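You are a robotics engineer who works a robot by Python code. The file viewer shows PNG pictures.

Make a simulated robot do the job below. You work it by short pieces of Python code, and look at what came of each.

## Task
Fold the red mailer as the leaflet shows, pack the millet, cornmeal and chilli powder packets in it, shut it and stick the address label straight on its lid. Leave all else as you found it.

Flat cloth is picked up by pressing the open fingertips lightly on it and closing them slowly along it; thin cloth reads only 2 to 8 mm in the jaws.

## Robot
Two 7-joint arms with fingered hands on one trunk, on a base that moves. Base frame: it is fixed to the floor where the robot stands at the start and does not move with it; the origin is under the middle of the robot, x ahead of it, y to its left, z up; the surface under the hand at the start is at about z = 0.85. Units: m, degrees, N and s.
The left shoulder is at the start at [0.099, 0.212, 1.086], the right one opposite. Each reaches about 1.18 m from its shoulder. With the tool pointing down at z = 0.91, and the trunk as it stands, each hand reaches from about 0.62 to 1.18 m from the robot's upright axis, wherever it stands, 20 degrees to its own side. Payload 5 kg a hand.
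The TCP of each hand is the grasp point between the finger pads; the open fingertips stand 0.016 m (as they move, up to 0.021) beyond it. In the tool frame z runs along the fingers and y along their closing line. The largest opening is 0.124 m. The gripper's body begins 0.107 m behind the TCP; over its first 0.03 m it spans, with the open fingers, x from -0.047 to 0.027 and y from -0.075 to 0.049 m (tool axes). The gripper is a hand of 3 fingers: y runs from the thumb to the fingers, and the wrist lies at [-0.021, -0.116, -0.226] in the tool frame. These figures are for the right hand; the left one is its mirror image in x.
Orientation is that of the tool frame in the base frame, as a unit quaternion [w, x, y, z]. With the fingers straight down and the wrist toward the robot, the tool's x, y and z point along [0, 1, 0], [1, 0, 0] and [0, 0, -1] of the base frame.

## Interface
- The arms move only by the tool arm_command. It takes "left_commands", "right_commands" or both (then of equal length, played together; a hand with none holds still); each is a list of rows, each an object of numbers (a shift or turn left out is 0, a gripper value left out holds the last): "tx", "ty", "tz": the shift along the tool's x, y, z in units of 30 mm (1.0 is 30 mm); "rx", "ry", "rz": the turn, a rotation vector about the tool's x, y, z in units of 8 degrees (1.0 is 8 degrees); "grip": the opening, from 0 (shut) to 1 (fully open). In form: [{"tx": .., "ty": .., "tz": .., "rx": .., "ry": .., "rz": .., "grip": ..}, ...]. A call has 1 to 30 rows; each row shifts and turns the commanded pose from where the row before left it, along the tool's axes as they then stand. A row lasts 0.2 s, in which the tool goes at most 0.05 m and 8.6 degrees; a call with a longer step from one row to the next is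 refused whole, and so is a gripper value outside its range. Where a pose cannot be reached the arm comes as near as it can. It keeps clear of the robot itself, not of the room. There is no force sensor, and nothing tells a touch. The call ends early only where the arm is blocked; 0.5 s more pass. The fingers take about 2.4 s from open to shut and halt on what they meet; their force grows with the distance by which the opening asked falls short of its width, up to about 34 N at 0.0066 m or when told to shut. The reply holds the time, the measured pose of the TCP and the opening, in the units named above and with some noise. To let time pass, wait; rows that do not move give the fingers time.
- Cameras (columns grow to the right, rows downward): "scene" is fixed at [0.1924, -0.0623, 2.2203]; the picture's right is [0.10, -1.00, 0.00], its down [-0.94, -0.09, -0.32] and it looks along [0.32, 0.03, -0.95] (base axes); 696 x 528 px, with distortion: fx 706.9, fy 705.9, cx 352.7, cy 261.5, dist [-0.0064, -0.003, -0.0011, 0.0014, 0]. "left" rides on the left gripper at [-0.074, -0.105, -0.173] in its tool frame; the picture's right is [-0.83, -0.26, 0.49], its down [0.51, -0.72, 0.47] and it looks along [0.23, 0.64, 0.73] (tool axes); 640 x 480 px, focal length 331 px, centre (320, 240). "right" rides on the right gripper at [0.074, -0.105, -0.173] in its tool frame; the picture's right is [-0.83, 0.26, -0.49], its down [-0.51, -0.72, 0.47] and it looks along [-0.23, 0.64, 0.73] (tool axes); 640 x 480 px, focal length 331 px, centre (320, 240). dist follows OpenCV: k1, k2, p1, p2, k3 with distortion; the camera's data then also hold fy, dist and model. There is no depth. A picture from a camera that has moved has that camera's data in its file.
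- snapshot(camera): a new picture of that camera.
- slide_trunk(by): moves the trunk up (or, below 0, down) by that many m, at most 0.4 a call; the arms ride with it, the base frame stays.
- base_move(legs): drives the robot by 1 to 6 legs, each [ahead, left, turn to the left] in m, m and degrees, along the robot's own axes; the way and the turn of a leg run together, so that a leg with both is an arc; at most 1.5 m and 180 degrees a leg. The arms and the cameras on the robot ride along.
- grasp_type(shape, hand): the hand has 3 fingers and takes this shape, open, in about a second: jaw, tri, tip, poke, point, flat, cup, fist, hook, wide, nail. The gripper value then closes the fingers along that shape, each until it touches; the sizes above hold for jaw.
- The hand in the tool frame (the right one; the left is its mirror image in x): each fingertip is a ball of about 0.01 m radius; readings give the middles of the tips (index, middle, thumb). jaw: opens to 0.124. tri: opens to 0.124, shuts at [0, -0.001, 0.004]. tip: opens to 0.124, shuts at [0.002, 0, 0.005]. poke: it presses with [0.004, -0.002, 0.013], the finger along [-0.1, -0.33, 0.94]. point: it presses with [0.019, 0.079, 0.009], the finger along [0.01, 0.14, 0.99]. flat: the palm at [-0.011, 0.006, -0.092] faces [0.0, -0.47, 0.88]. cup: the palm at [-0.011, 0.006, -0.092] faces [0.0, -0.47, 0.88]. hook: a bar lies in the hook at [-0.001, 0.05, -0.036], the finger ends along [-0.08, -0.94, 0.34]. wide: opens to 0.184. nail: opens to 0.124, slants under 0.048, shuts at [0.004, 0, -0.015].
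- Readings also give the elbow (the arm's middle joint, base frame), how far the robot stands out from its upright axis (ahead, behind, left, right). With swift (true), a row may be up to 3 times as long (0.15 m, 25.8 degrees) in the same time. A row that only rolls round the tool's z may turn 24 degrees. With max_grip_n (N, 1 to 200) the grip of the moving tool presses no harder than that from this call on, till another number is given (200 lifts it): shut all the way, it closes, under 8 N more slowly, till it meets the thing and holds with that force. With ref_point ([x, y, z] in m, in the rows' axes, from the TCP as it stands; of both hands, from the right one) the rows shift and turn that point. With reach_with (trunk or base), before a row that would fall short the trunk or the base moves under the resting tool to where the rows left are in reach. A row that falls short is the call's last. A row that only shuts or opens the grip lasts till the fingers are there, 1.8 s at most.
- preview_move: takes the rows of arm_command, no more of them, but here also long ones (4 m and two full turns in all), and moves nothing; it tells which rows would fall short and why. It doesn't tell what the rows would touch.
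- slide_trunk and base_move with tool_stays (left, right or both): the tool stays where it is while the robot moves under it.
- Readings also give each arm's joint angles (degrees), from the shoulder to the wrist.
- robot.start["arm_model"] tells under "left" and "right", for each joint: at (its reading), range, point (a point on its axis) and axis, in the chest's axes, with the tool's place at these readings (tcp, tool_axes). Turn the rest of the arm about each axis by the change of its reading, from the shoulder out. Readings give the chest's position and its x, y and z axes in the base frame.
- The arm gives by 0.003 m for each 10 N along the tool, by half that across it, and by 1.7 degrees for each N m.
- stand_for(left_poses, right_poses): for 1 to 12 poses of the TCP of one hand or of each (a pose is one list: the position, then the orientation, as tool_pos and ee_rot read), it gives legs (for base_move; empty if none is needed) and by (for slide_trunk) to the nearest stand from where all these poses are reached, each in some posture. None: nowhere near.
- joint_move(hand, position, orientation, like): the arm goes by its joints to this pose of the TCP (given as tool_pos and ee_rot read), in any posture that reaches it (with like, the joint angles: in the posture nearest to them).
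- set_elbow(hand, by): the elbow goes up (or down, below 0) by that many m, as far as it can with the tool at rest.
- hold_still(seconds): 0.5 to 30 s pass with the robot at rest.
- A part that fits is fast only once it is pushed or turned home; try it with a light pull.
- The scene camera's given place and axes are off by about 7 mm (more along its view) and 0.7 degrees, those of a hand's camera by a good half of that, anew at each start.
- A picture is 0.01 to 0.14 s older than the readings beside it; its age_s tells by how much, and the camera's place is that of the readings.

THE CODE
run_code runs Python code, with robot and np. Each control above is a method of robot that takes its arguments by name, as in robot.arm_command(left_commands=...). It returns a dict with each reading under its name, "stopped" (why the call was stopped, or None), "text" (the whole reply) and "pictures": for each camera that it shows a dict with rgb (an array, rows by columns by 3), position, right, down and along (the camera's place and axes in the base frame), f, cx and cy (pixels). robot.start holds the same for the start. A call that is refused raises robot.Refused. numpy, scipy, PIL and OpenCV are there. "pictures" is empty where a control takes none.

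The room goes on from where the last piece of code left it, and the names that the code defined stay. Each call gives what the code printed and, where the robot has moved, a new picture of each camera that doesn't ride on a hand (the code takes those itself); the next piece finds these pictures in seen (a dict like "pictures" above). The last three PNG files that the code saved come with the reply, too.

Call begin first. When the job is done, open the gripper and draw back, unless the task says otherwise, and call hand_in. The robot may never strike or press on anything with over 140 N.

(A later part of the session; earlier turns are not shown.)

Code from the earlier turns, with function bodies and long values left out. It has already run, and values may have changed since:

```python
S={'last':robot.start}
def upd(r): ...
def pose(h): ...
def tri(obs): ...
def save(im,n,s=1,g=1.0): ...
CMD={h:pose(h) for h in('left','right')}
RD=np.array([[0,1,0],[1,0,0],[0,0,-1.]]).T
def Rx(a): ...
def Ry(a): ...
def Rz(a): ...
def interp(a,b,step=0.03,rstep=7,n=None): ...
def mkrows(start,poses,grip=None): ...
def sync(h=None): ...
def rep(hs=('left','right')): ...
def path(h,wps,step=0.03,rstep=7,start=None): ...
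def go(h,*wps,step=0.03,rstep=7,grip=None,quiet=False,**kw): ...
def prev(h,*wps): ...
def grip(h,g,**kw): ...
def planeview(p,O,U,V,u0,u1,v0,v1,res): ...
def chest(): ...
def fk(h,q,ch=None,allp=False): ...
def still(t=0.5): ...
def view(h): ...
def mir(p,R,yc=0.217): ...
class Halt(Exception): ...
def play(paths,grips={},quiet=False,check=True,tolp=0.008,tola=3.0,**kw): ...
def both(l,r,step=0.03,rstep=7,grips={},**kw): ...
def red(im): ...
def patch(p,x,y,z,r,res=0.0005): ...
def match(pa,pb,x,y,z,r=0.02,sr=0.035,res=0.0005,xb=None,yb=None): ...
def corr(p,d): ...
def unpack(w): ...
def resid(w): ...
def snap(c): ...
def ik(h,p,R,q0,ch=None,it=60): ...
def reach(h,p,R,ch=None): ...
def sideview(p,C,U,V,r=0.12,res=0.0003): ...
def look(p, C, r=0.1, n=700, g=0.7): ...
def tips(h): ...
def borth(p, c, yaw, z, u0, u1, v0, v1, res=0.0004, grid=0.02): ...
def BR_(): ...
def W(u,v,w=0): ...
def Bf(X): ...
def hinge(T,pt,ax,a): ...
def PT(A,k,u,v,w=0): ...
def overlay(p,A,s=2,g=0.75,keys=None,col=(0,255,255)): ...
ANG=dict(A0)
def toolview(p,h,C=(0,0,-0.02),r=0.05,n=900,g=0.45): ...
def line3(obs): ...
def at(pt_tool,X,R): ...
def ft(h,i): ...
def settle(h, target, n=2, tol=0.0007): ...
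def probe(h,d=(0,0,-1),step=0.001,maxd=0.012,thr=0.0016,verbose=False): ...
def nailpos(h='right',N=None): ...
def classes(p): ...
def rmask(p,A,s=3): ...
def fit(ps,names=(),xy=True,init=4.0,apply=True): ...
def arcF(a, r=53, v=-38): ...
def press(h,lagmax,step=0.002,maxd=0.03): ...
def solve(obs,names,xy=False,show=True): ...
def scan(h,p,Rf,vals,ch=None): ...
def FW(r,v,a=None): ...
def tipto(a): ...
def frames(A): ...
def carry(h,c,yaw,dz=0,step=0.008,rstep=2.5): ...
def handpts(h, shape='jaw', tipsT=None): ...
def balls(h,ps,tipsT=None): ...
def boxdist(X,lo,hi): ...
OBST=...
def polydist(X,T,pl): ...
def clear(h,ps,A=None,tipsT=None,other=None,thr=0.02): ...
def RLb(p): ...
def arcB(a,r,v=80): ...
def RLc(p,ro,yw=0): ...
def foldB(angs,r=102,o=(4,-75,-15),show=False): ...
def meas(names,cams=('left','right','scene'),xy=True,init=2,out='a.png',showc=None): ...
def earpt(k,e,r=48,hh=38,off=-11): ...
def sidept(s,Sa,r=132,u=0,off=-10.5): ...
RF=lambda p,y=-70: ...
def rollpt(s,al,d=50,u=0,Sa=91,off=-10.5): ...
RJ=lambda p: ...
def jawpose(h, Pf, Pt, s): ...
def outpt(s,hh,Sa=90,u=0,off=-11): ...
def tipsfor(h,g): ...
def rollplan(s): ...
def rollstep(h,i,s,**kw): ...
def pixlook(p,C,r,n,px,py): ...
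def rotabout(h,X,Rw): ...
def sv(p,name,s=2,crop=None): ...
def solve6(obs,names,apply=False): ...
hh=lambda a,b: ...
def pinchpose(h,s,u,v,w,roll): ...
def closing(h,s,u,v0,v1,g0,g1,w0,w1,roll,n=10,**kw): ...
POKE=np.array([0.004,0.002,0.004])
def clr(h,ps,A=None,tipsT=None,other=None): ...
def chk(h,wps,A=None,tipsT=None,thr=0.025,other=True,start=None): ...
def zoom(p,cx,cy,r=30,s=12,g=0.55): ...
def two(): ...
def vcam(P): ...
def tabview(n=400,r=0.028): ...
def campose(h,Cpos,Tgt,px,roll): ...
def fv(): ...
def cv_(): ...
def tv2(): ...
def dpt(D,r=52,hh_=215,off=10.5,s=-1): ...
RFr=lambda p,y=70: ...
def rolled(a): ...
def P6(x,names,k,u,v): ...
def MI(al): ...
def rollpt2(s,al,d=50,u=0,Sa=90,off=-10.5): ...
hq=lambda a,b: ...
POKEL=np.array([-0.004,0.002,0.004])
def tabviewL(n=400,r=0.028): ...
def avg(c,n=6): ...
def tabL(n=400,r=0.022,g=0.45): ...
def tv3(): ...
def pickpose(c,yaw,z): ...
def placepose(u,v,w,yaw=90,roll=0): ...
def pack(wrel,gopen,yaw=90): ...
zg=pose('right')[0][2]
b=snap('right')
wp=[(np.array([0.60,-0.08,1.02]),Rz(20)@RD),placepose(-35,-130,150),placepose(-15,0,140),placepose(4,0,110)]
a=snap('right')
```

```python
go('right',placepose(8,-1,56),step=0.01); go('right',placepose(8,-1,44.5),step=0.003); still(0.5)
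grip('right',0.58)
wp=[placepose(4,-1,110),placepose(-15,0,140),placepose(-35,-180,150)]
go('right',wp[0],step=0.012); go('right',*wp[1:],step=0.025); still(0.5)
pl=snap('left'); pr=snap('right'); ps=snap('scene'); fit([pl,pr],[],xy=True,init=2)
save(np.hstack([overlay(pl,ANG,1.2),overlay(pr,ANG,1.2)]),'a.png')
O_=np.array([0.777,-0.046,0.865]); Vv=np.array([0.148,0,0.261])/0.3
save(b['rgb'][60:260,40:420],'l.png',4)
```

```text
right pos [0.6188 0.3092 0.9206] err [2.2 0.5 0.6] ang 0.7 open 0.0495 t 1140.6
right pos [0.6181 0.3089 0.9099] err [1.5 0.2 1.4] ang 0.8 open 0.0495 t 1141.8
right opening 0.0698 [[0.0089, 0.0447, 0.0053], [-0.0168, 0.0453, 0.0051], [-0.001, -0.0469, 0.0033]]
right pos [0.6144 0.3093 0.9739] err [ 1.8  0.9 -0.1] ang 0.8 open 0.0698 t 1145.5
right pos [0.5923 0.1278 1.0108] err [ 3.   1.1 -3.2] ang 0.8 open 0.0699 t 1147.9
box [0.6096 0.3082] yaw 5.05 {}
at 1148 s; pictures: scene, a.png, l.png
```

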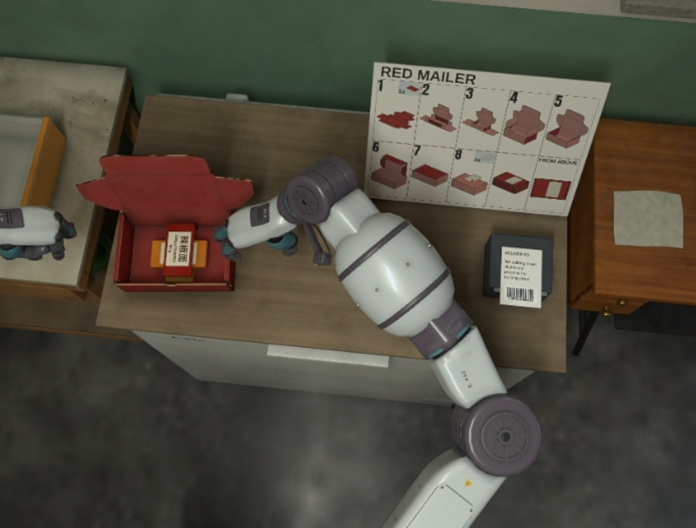

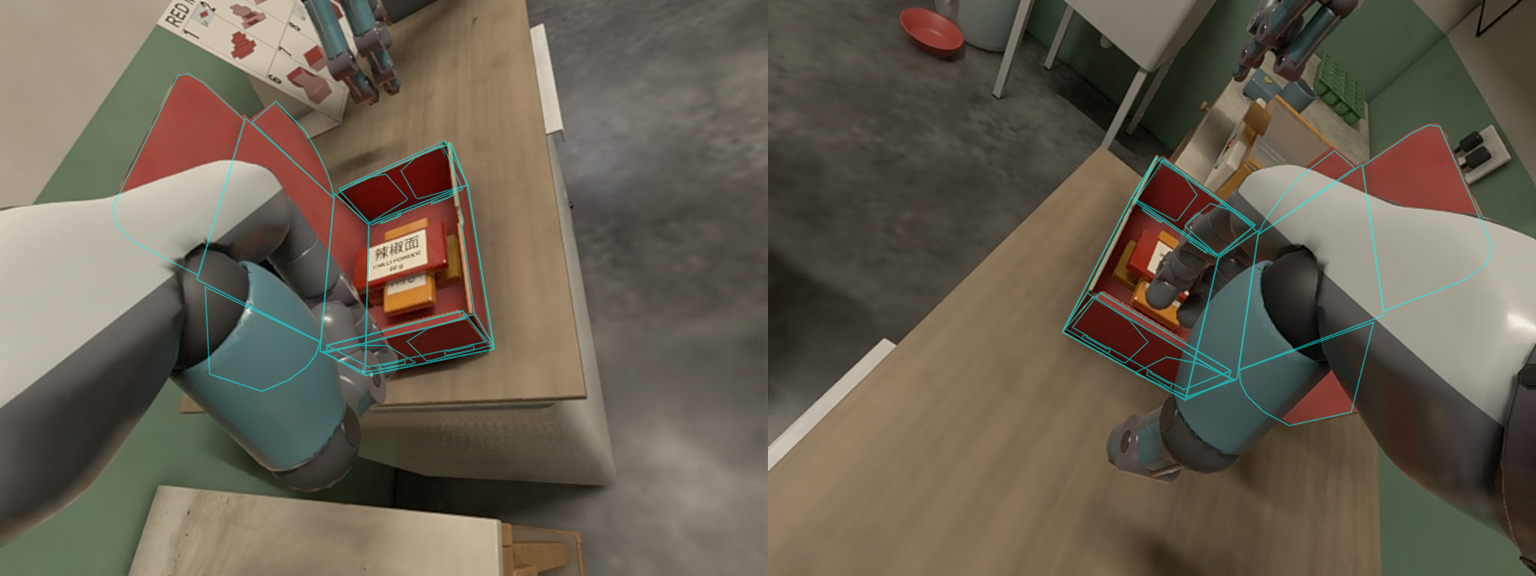

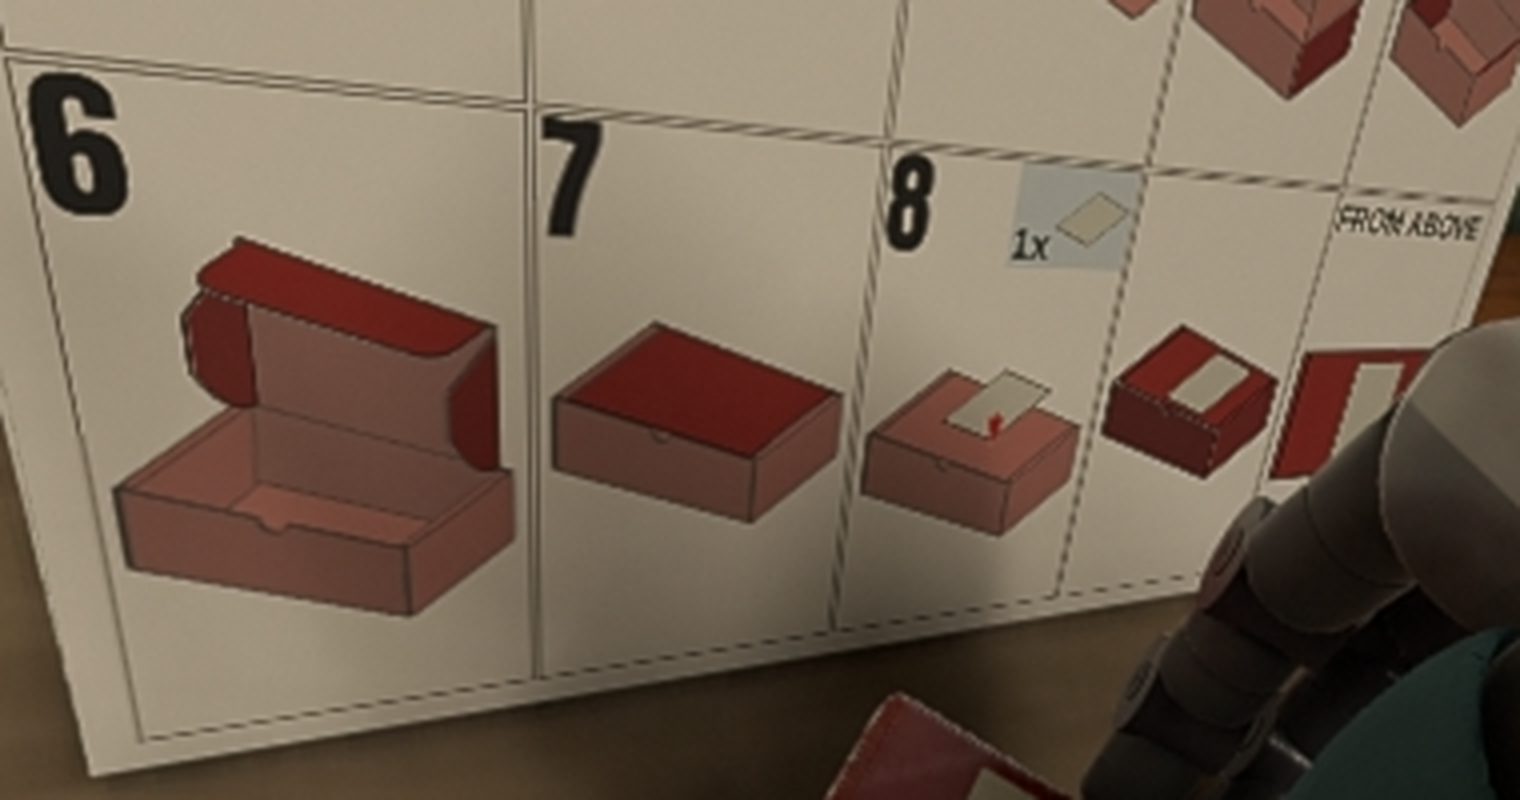

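```python
def setstack():
    # the stack as an obstacle box in base axes (box yaw is small)
    X=np.array([W(u,v,w) for u in(-24,31) for v in(-55,54) for w in(0,29)]); OBST['corn']=(X.min(0).tolist(),X.max(0).tolist())
    X=np.array([W(u,v,w) for u in(-52,64) for v in(-28,28) for w in(0,43)]); OBST['stack']=(X.min(0).tolist(),X.max(0).tolist())
setstack()
r=upd(robot.grasp_type(shape='jaw',hand='left')); sync('left')
go('right',(W(-20,-260,170),CMD['right'][1]))
r=upd(robot.grasp_type(shape='poke',hand='right')); sync('right')
HL=pinchpose('left',1,-38,0,14,0)
print(clear('left',HL,None,tipsfor('left',1.0),thr=0.02))
Re=BR_()@Ry(15)@Rx(62)@RD
for D in (-20,0,30,60,90,112):
    P=at(POKE,dpt(D,50,220,-10.5),Re); print(D,Bf(dpt(D,50,220,-10.5)).round(0),clear('right',P,{'Dr':max(D,0)},other=(HL,tipsfor('left',1.0)),thr=0.03),'%.3f %.0f'%reach('right',*P)[1:])
```

```text
right pos [0.6161 0.0496 1.0311] err [ 3.6  2.1 -2.9] ang 0.9 open 0.0699 t 1150.5
base:-2(thumb2) board:-2(thumb2) corn:6(thumb2) Ir:11(middle1) Mr:13(middle1) F:15(index2) Il:16(thumb2) stack:18(thumb2) Sr:18(middle1) FEr:18(middle1)
-20 [ 110. -139.  147.] Dr:18(thumb2) 0.000 49
0 [  94. -146.  148.] Dr:7(index2) 0.000 49
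30 [  68. -144.  151.] Dr:6(index2) 0.000 48
60 [  46. -130.  153.] Dr:2(index2) 0.000 46
90 [  34. -106.  154.] Dr:-1(index2) 0.000 45
112 [ 34. -87. 154.] Dr:-4(index2) L:26(index2) 0.000 45
at 1152 s; pictures: scene
```

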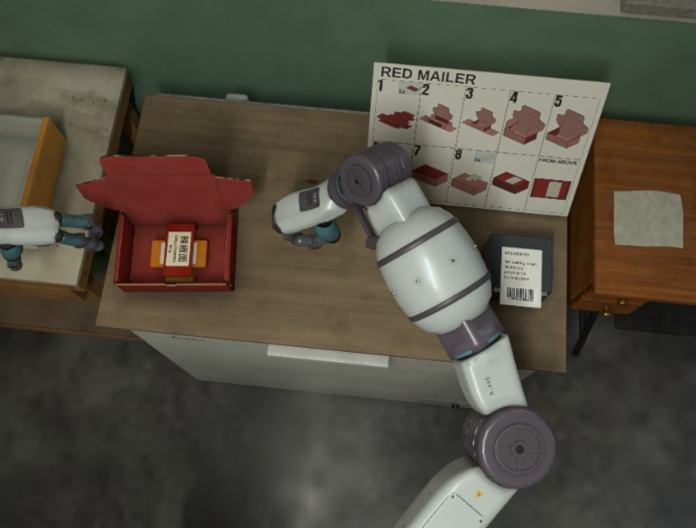

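```python
wp=[pinchpose('left',1,-45,120,150,0),pinchpose('left',1,-38,0,120,0),pinchpose('left',1,-38,0,80,0)]
if chk('left',wp,tipsT=tipsfor('left',1.0),thr=0.03)>0.008: go('left',*wp,step=0.025,grip=1.0)
settle('left',pinchpose('left',1,-38,0,70,0))
go('left',pinchpose('left',1,-38,0,24,0),step=0.01); go('left',pinchpose('left',1,-38,0,16,0),step=0.003); press('left',0.006)
print(S['last']['right_fingertips'])
wp=[at(POKE,W(60,-230,170),Re),at(POKE,W(112,-200,150),Re),at(POKE,dpt(-18,50,220,-10.5),Re)]
if chk('right',wp,thr=0.05)>0.008: go('right',*wp,step=0.02)
still(0.5); pl=snap('left'); pr=snap('right')
save(np.hstack([overlay(pl,ANG,1.2),overlay(pr,ANG,1.2)]),'a.png')
```

```text
left path n=21: Ml:18(thumb2@20) Il:18(thumb2@20) F:19(index2@20) Mr:20(index2@20) Ir:20(index2@20) FEl:24(thumb2@20) Sl:24(thumb2@20) FEr:26(index2@20) Sr:27(index2@20) hand:123(middle1/middle1@16)
left pos [0.5714 0.3049 0.943 ] err [-0.3  0.  -1. ] ang 0.4 open 0.1223 t 1154.8
left pos [0.5729 0.3069 0.8911] err [1.2 2.  3.1] ang 0.4 open 0.1223 t 1158.3
left pos [0.5723 0.3067 0.881 ] err [0.6 1.8 1. ] ang 0.4 open 0.1223 t 1159.2
left lags [0.1, 3.4, 4.3, 4.3, 6.5] ang 1.6 tips [[-46.3, -68.8, 10.7], [-22.1, -70.3, 11.6], [-37.8, 73.4, 10.0]]
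[[0.0039, 0.0007, 0.0043], [-0.0136, -0.0049, -0.0568], [0.0084, -0.0042, -0.0506]]
right path n=35: Dr:14(index2@34) L:40(index2@34) hand:143(index2/palm@34)
right pos [0.7287 0.1713 1.0091] err [ 0.2 -1.6 -0.9] ang 0.2 open 0.0002 t 1168.1
at 1169 s; pictures: scene, a.png
```

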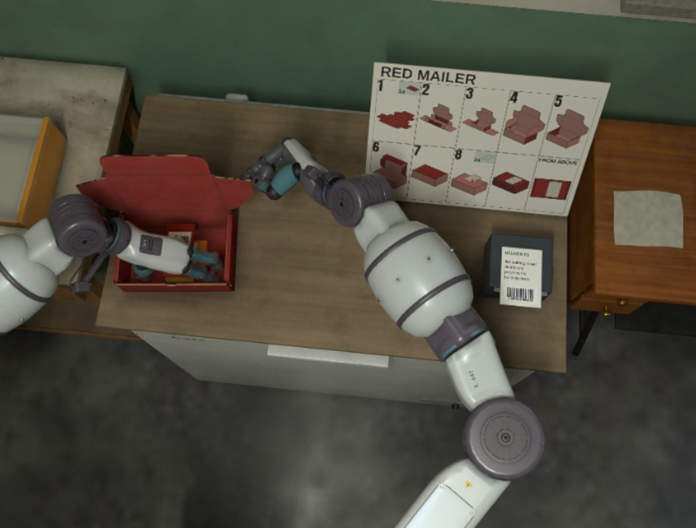

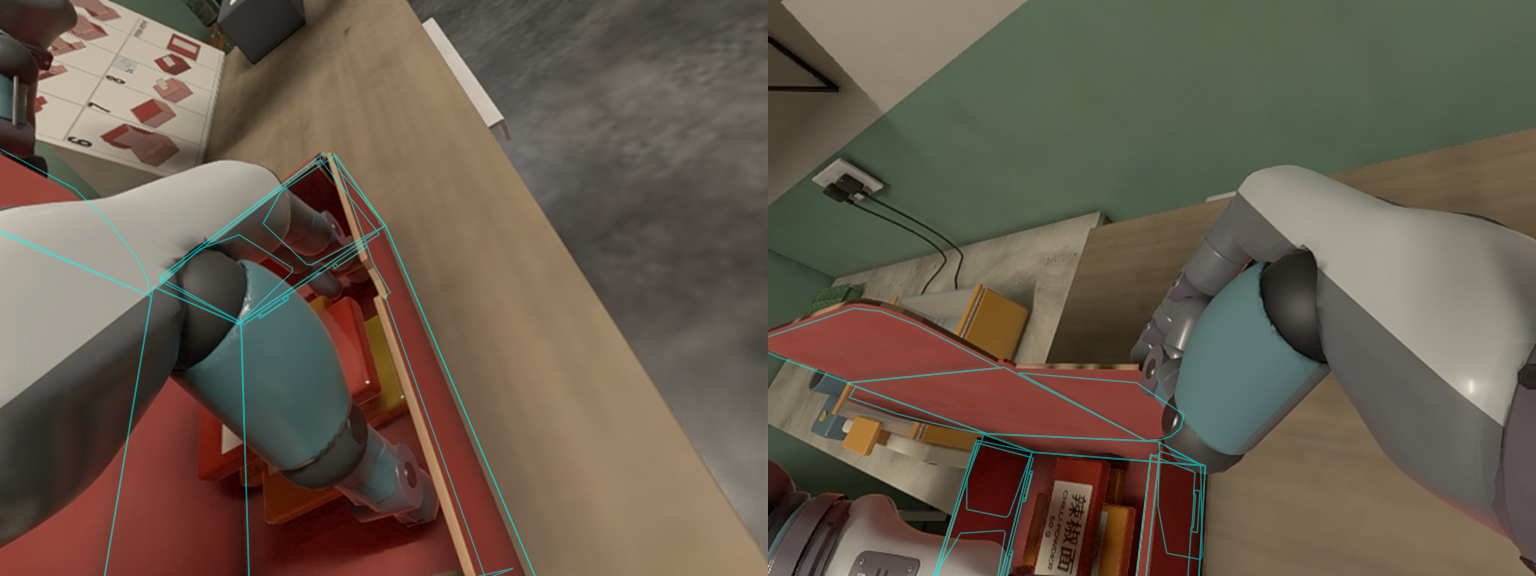

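```python
go('right',*[at(POKE,dpt(D,46,220,-10.5),Re) for D in range(-10,106,8)],at(POKE,dpt(106,46,220,-10.5),Re),step=0.008); still(0.5)
pl=snap('left'); pr=snap('right'); ANG['Dr']=106
a=np.hstack([overlay(pl,ANG,1.2),overlay(pr,ANG,1.2)])
go('right',at(POKE,dpt(80,46,220,-10.5),Re),at(POKE,W(30,-150,155),Re),at(POKE,W(10,-185,175),Re),step=0.008); still(0.5)
pl=snap('left'); pr=snap('right'); ANG['Dr']=85
save(np.vstack([a,np.hstack([overlay(pl,ANG,1.2),overlay(pr,ANG,1.2)])]),'a.png')
```

```text
right pos [0.6524 0.2093 1.0156] err [ 0. -4. -1.] ang 0.2 open 0.0002 t 1174.3
right pos [0.632  0.1169 1.0347] err [-1.9 -2.3 -3.2] ang 0.3 open 0.0002 t 1178.5
at 1179 s; pictures: scene, a.png
```

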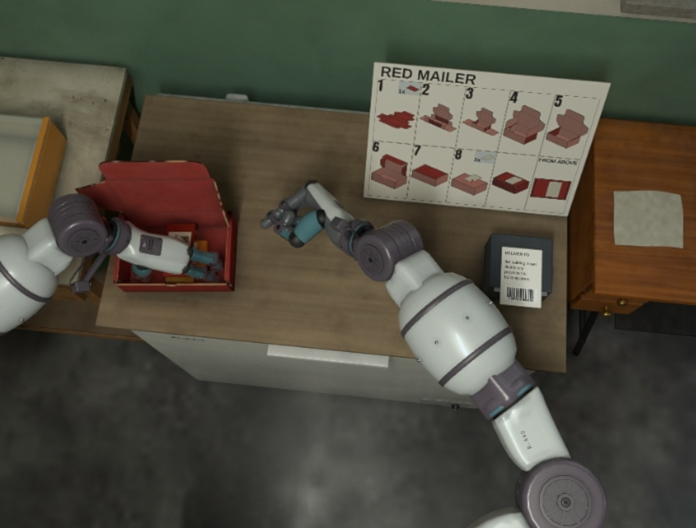

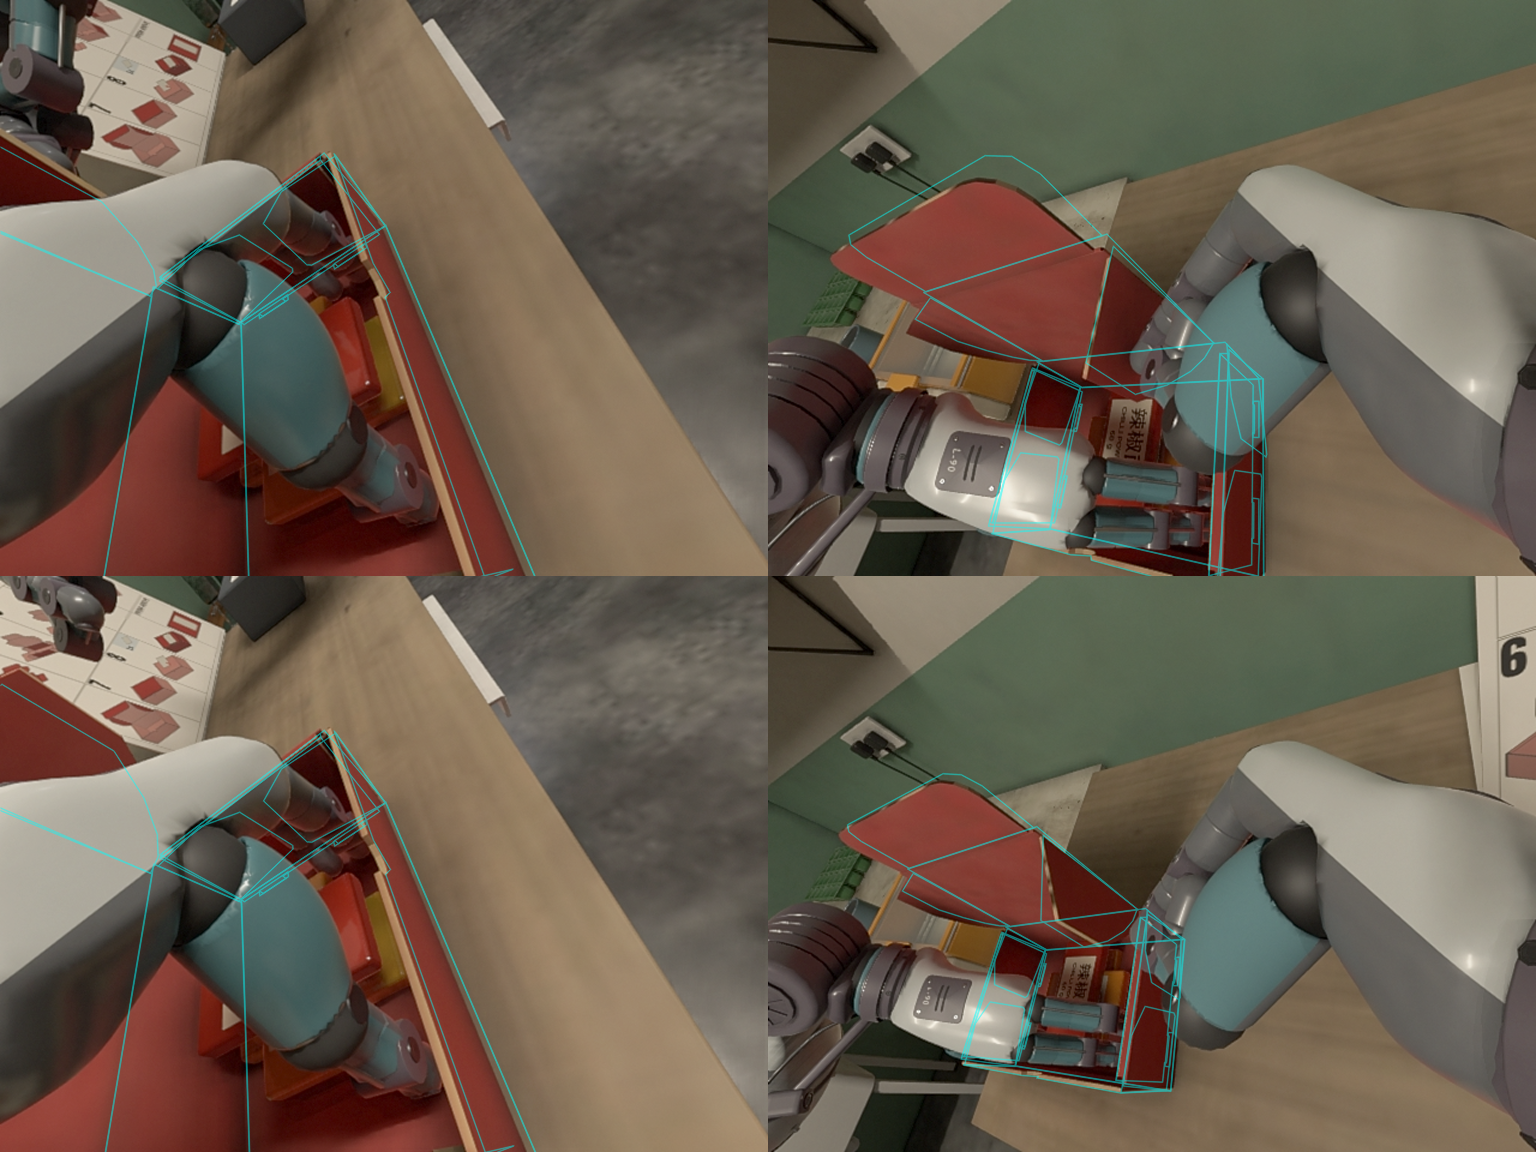

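```python
hq=lambda a,b:((a-768)/1.2,(b-576)/1.2)
solve([(pr,'Dr',(246,-159),hq(1061,921)),(pr,'Dr',(200,-159),hq(1100,944)),(pr,'L',(273.5,-95.5),hq(1040,831)),(pr,'L',(273.5,95.5),hq(910,874))],['Dr','B'])
# left out, right in
wp=[pinchpose('left',1,-38,0,100,0),pinchpose('left',1,-45,10,135,0),pinchpose('left',1,-60,200,170,0)]
chk('left',wp,thr=0.03); go('left',wp[0],step=0.012,tolp=0.012); go('left',*wp[1:],step=0.025)
r=upd(robot.grasp_type(shape='poke',hand='left')); sync('left')
wp=[(W(-30,-230,170),CMD['right'][1]),pinchpose('right',-1,-45,220,160,0)]
chk('right',wp,thr=0.03); go('right',*wp,step=0.025)
r=upd(robot.grasp_type(shape='jaw',hand='right')); sync('right')
HR=pinchpose('right',-1,-40,0,14,0)
wp=[pinchpose('right',-1,-55,120,150,0),pinchpose('right',-1,-45,0,130,0),pinchpose('right',-1,-40,0,80,0),HR]
chk('right',wp,tipsT=tipsfor('right',1.0),thr=0.03)
ReL=BR_()@Ry(15)@Rx(-62)@RD
for D in (-20,0,30,60,90,112):
    P=at(POKEL,dpt(D,46,220,-10.5,1),ReL); print(D,clear('left',P,{'Dl':max(D,0)},other=(HR,tipsfor('right',1.0)),thr=0.03),'%.3f %.0f'%reach('left',*P)[1:])
```

```text
{'Dr': 69.7, 'B': 86.0} [0.6096 0.3082] 5.0 res [-2.1 -2.2  1.2  0.5 -4.7 -0.3 -4.3 -1.7]
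left path n=29: base:2(middle2@0) board:3(middle2@0) corn:6(thumb2@0) Ir:12(middle1@0) Mr:12(middle1@0) F:14(index2@0) stack:15(thumb2@0) Sr:18(middle1@0) Il:18(thumb1@0) Ml:18(thumb1@0) FEr:19(middle1@0) FEl:25(thumb1@0) Sl:25(thumb1@0) hand:92(middle1/index2@7)
left pos [0.5726 0.3061 0.9659] err [0.9 1.2 1.9] ang 0.3 open 0.1201 t 1183.1
left pos [0.532  0.5038 1.0367] err [-0.2  1.6  2.7] ang 0.5 open 0.1201 t 1185.6
right path n=28: hand:308(palm/palm@27)
right pos [0.5813 0.0823 1.0229] err [-2.8 -2.8 -1.1] ang 0.3 open 0.0002 t 1192.6
right path n=31: base:-2(thumb2@30) board:-2(thumb2@30) corn:3(middle2@29) Il:11(middle1@30) stack:11(index1@30) Ml:12(middle1@29) F:13(index2@30) Ir:16(thumb2@30) FEl:18(middle1@30) Sl:18(middle1@30) Mr:18(thumb2@24) Dr:21(wrist@30) FEr:23(thumb2@30) Sr:24(thumb2@30) hand:70(middle1/middle1@19)
-20 Dl:21(index2) 0.000 55
0 Dl:6(index2) 0.000 55
30 Dl:5(index2) 0.000 51
60 Dl:3(index2) 0.000 46
90 Dl:0(index2) L:13(thumb2) T:17(thumb2) 0.000 44
112 L:-3(thumb2) Dl:-2(index2) T:0(thumb2) 0.000 43
at 1194 s; pictures: scene
```

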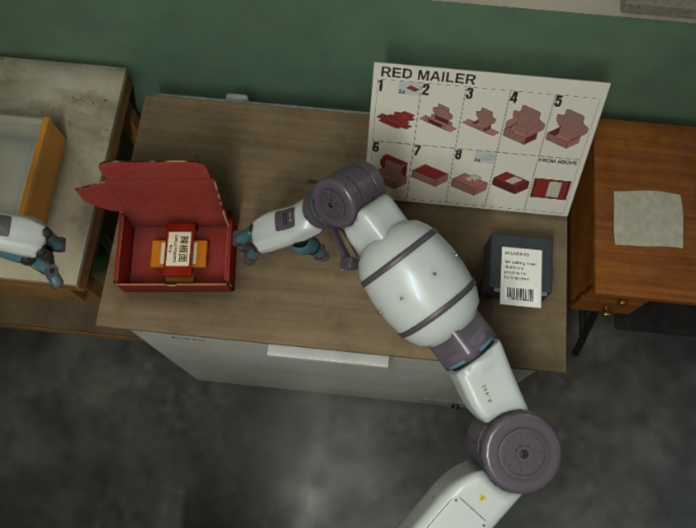

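```python
still(0.5); print(S['last']['left_fingertips'],S['last']['left_opening'],S['last']['left_shape'])
grip('left',0.0); still(0.5); print(S['last']['left_fingertips'])
```

```text
[[-0.0029, 0.008, 0.0055], [0.0132, -0.0038, -0.0581], [-0.0507, 0.0452, -0.0362]] 0.0001 poke
left opening 0.0001 [[-0.0029, 0.008, 0.0055], [0.0132, -0.0038, -0.0581], [-0.0522, 0.0456, -0.037]]
[[-0.0029, 0.008, 0.0055], [0.0132, -0.0038, -0.0581], [-0.0522, 0.0456, -0.037]]
at 1195 s; pictures: scene
```

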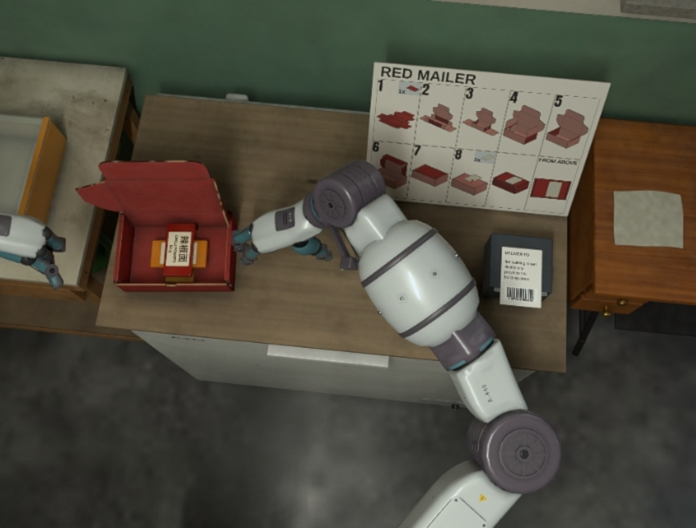

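```python
r=upd(robot.grasp_type(shape='jaw',hand='left')); still(0.5); print(S['last']['left_fingertips']); grip('left',0.15)
r=upd(robot.grasp_type(shape='poke',hand='left')); still(1.0); sync('left'); print(S['last']['left_fingertips'])
```

```text
[[-0.0076, 0.0698, 0.0038], [0.0157, 0.0723, 0.0051], [-0.0563, 0.0484, -0.0429]]
left opening 0.0147 [[-0.0003, 0.0419, 0.0039], [0.0153, 0.0222, 0.0053], [-0.0287, 0.0577, -0.0422]]
[[-0.0038, 0.0014, 0.0028], [0.0133, -0.0039, -0.057], [-0.0092, -0.0049, -0.0488]]
at 1201 s; pictures: scene
```

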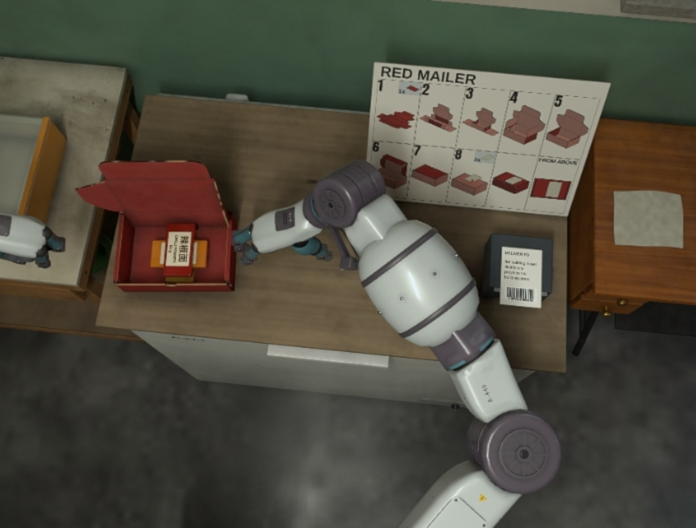

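```python
print(S['last']['right_fingertips']); ANG['Dr']=80
wp=[pinchpose('right',-1,-55,120,150,0),pinchpose('right',-1,-46,0,130,0),pinchpose('right',-1,-41,0,80,0)]
if chk('right',wp,thr=0.03)>0.008: go('right',*wp,step=0.025,grip=1.0,max_grip_n=30)
settle('right',pinchpose('right',-1,-41,0,70,0))
go('right',pinchpose('right',-1,-41,0,24,0),step=0.01); go('right',pinchpose('right',-1,-41,0,16,0),step=0.003); press('right',0.006)
wp=[at(POKEL,W(20,230,180),ReL),at(POKEL,W(112,200,150),ReL),at(POKEL,dpt(-16,48,220,-10.5,1),ReL)]
if chk('left',wp,thr=0.05)>0.008: go('left',*wp,step=0.02)
still(0.5); pl=snap('left'); pr=snap('right')
save(np.hstack([overlay(pl,ANG,1.2),overlay(pr,ANG,1.2)]),'a.png')
```

```text
[[0.009, 0.0703, 0.0044], [-0.0148, 0.0713, 0.0057], [-0.0001, -0.0727, 0.0018]]
right path n=25: F:16(index2@24) Mr:17(thumb2@24) Ir:17(thumb2@24) Il:21(middle2@24) Ml:21(middle2@24) FEr:23(thumb2@24) Sr:24(thumb2@24) FEl:27(index2@24) Sl:27(middle2@24) hand:70(middle1/middle1@19)
right pos [0.569  0.3059 0.9427] err [ 0.3  1.3 -1.3] ang 0.2 open 0.1191 t 1204.5
right pos [0.5706 0.305  0.8884] err [1.9 0.4 0.4] ang 0.5 open 0.1191 t 1207.8
right pos [0.5698 0.3039 0.8815] err [ 1.1 -0.7  1.5] ang 0.5 open 0.1191 t 1208.7
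right lags [-0.0, 3.7, 5.4, 5.0, 6.6] ang 1.7 tips [[-46.7, 69.7, 11.4], [-21.5, 71.3, 10.8], [-39.3, -73.4, 10.4]]
left path n=38: Dl:13(index2@37) L:40(index2@37) hand:139(middle1/palm@0)
left pos [0.6986 0.4602 1.0083] err [ 0.7 -0.5 -2.6] ang 0.4 open 0.0 t 1218.5
at 1219 s; pictures: scene, a.png
```

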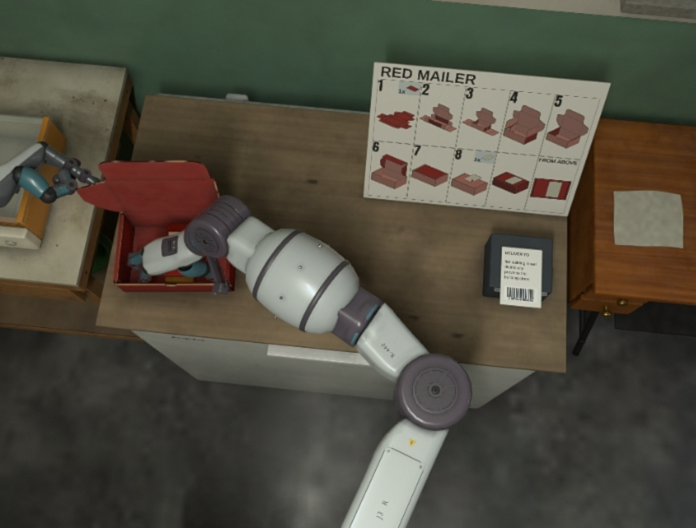

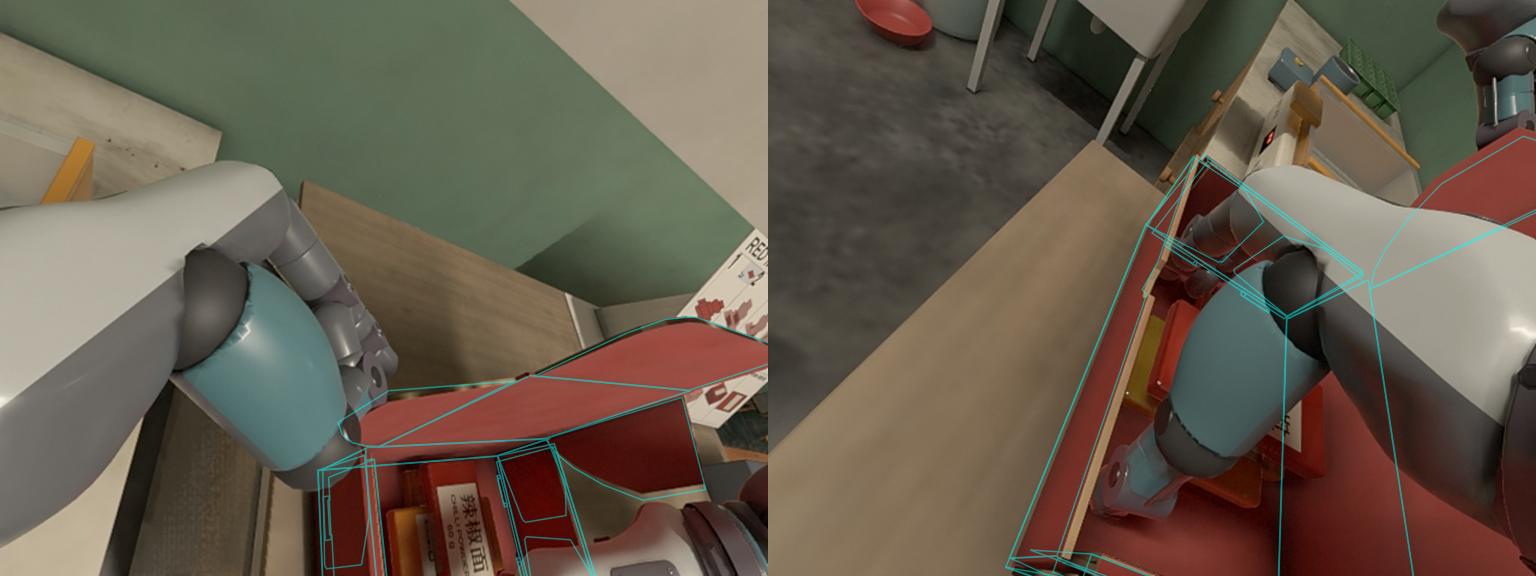

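```python
go('left',*[at(POKEL,dpt(D,48,220,-10.5,1),ReL) for D in range(-8,49,8)],step=0.007); still(0.5)
pl=snap('left'); pr=snap('right'); ANG['Dl']=48
save(np.hstack([overlay(pl,ANG,1.2),overlay(pr,ANG,1.2)]),'a.png')
```

```text
left pos [0.6446 0.4548 1.013 ] err [-1.9  1.9 -1.6] ang 0.2 open 0.0 t 1223.3
at 1224 s; pictures: scene, a.png
```

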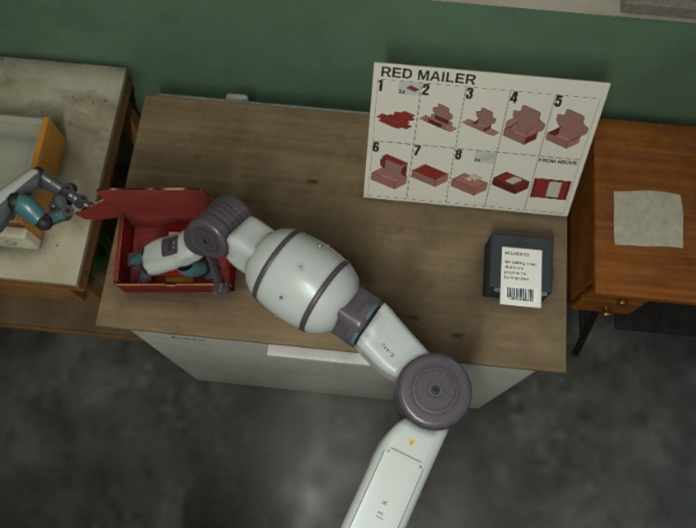

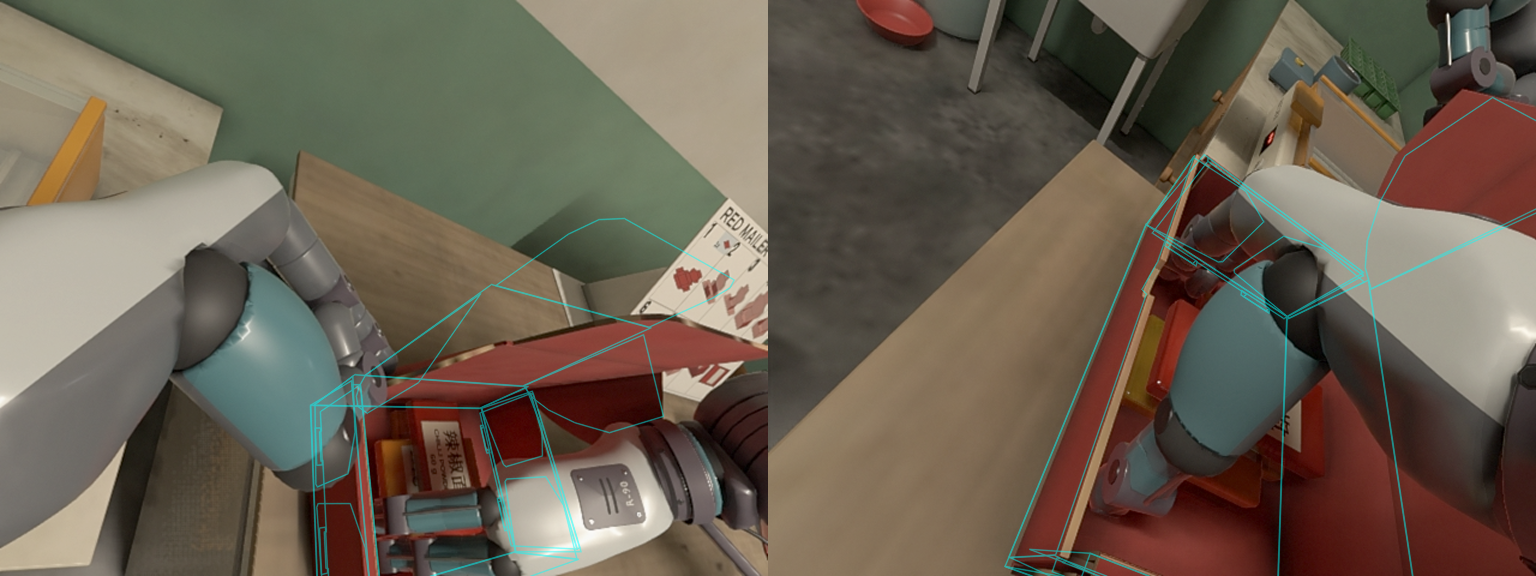

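```python
obs=[(pl,'L',(273.5,95.5),(510/1.2,341/1.2)),(pr,'Dl',(246,159),((1466-768)/1.2,90/1.2)),(pr,'Dl',(200,159),((1397-768)/1.2,156/1.2)),(pl,'B',(141,-104.5),(533/1.2,398/1.2))]
ANG['B']=92
solve(obs[:3],['L','Dl'])
save(overlay(pl,ANG,2),'l.png'); print(Bf(tips('left')[0]).round(1),clear('right',pose('right'),thr=0.02))
```

```text
{'L': 5.2, 'Dl': 20.7} [0.6096 0.3082] 5.0 res [-2.7  0.7  0.4  0.5 -0.1 -1.5]
[ 49.4 137.7 150.4] base:-1(thumb2) board:0(thumb2) corn:3(middle2) Dr:3(wrist) Il:13(middle1) Ir:13(thumb1) Mr:13(thumb1) F:14(index2) Ml:14(middle1) stack:15(index2) FEr:20(thumb1) Sl:20(middle1) FEl:20(middle1) Sr:20(thumb1)
at 1224 s; pictures: l.png
```

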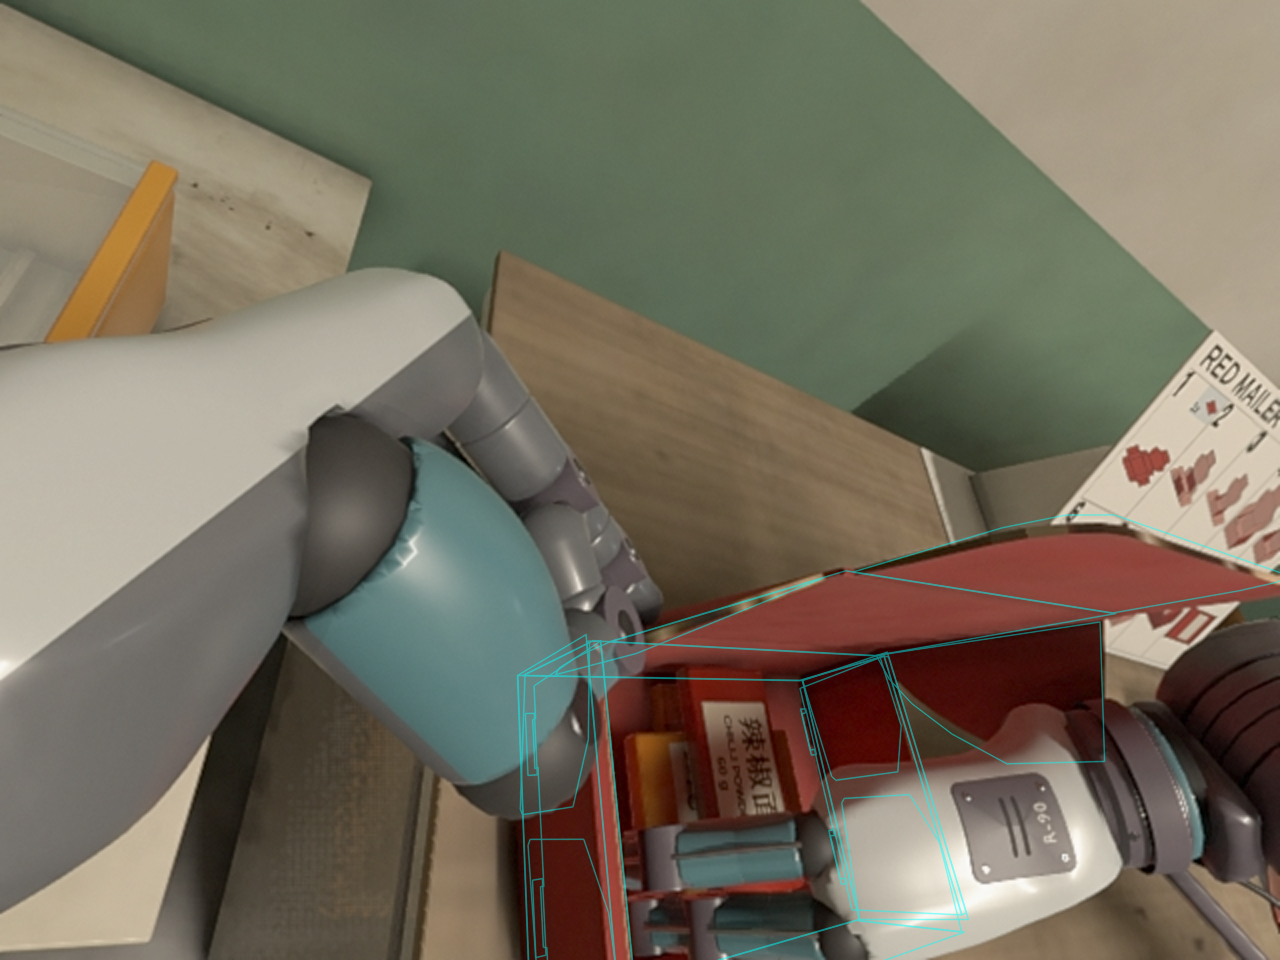

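```python
def dl(D,r=46,s=1):
    f_=np.clip((100-D)/60,0,1); k='Dl' if s>0 else 'Dr'
    return PT({**ANG,'B':87+5*f_,'L':5*f_,k:D},k,220,s*(95.5+r),-10.5)
go('left',*[at(POKEL,dl(D),ReL) for D in list(range(28,109,8))+[111]],step=0.007); still(0.5)
ANG.update(B=88,L=0,Dl=110)
pl=snap('left'); pr=snap('right'); a=np.hstack([overlay(pl,ANG,1.2),overlay(pr,ANG,1.2)])
go('left',at(POKEL,dl(80)+[0.005,0,0],ReL),at(POKEL,W(28,150,155),ReL),at(POKEL,W(10,185,175),ReL),step=0.008); still(0.5)
ANG.update(B=86,L=0,Dl=84)
pl=snap('left'); pr=snap('right')
save(np.vstack([a,np.hstack([overlay(pl,ANG,1.2),overlay(pr,ANG,1.2)])]),'a.png')
```

```text
left pos [0.6292 0.4068 1.0134] err [-0.8  2.2 -1.8] ang 0.1 open 0.0 t 1229.0
left pos [0.5984 0.496  1.0357] err [-2.  -2.6 -2.2] ang 0.3 open 0.0 t 1233.2
at 1234 s; pictures: scene, a.png
```

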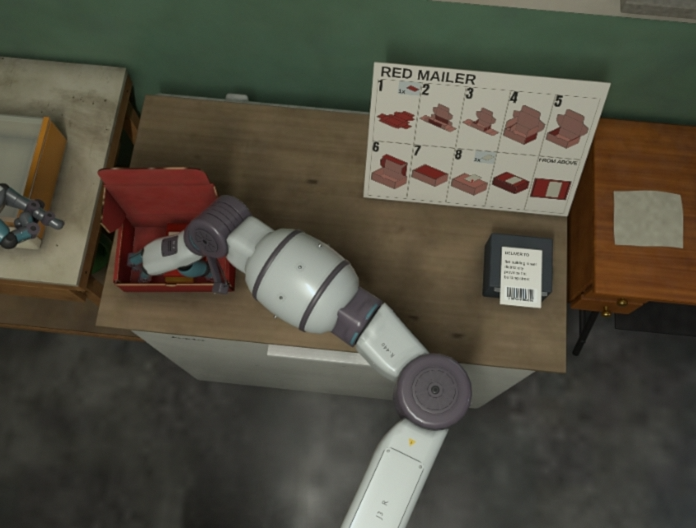

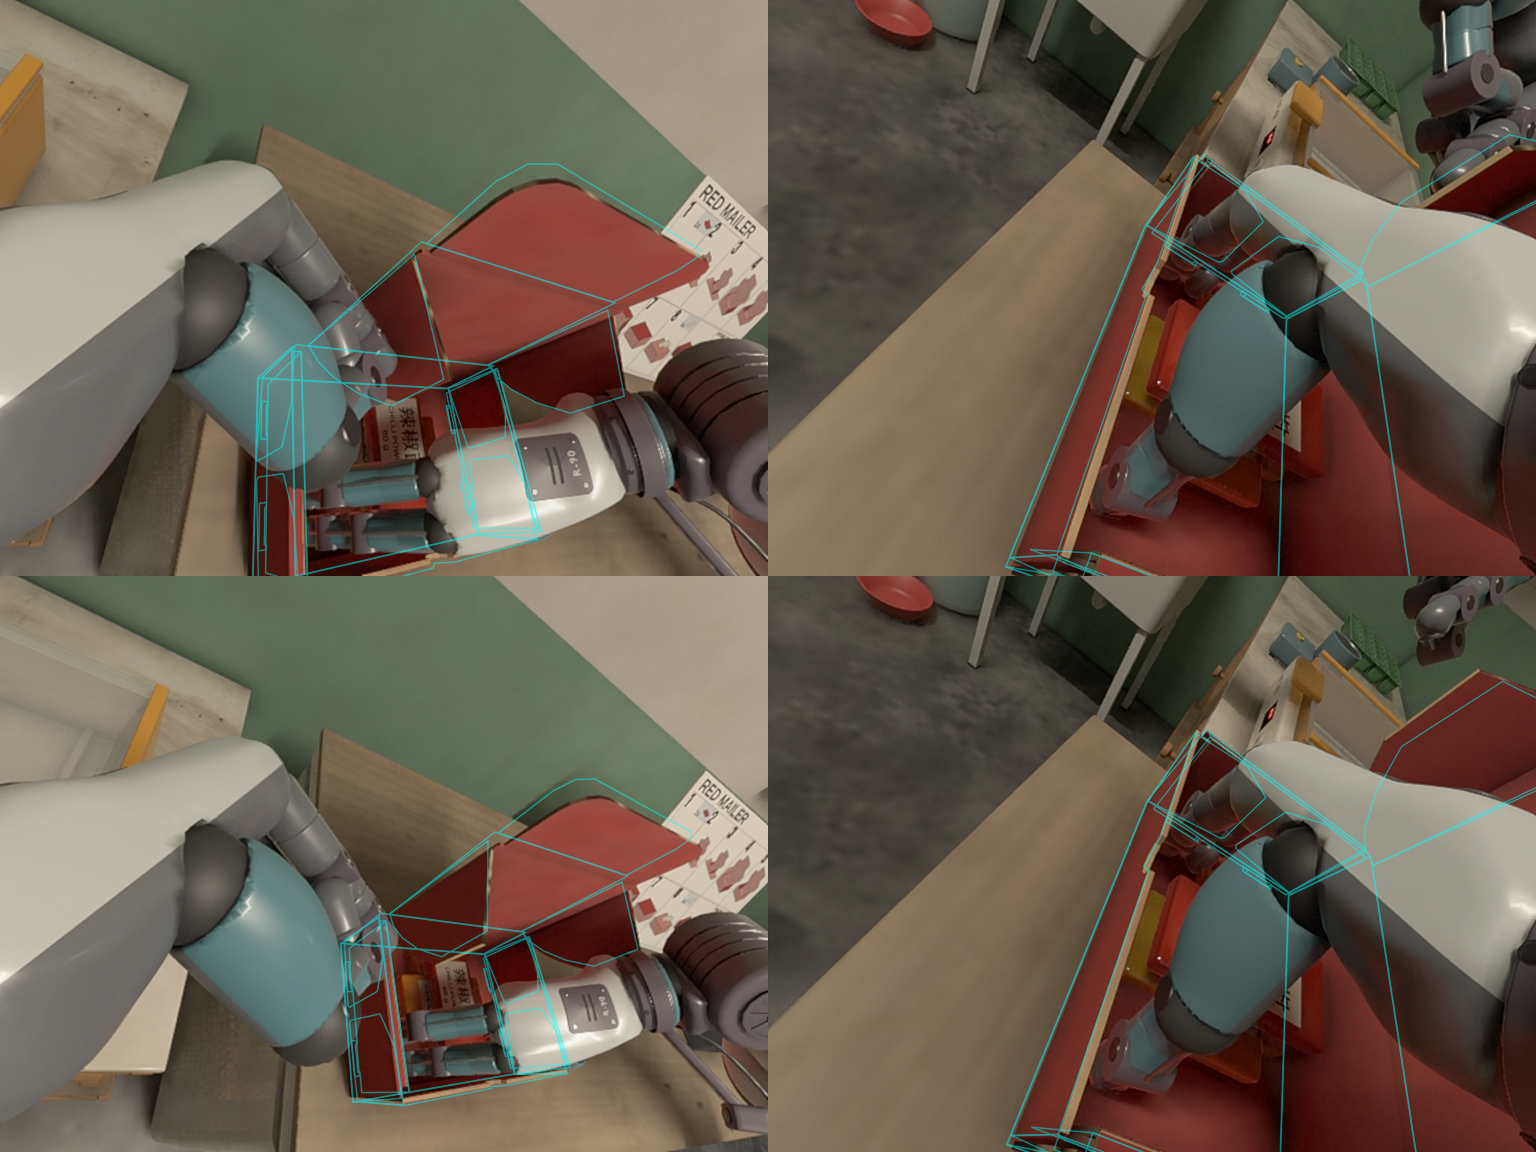

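```python
hl=lambda a,b:(a/1.2,(b-576)/1.2)
for n,a_,b_ in(('246',hl(486,945),hq(1481,670)),('200',hl(437,964),hq(1385,738))):
    X,res=tri([(pl,*a_),(pr,*b_)]); print(n,Bf(X).round(1),res)
solve([(pl,'Dl',(246,159),hl(486,945)),(pl,'Dl',(200,159),hl(437,964)),(pr,'Dl',(246,159),hq(1481,670)),(pr,'Dl',(200,159),hq(1385,738)),(pl,'L',(273.5,95.5),hl(492,842))],['L','Dl'])
```

```text
246 [  9.7 104.2 177.7] [[-0.4, 0.5], [1.1, -0.0]]
200 [  9.7 106.2 131.5] [[-0.6, 1.3], [2.0, 0.4]]
{'L': 4.1, 'Dl': 81.1} [0.6096 0.3082] 5.0 res [-4.  -1.6 -1.7 -0.8 -0.9  4.7  2.2  5.1  5.2  0.6]
at 1234 s; pictures: none, as the robot has not moved
```

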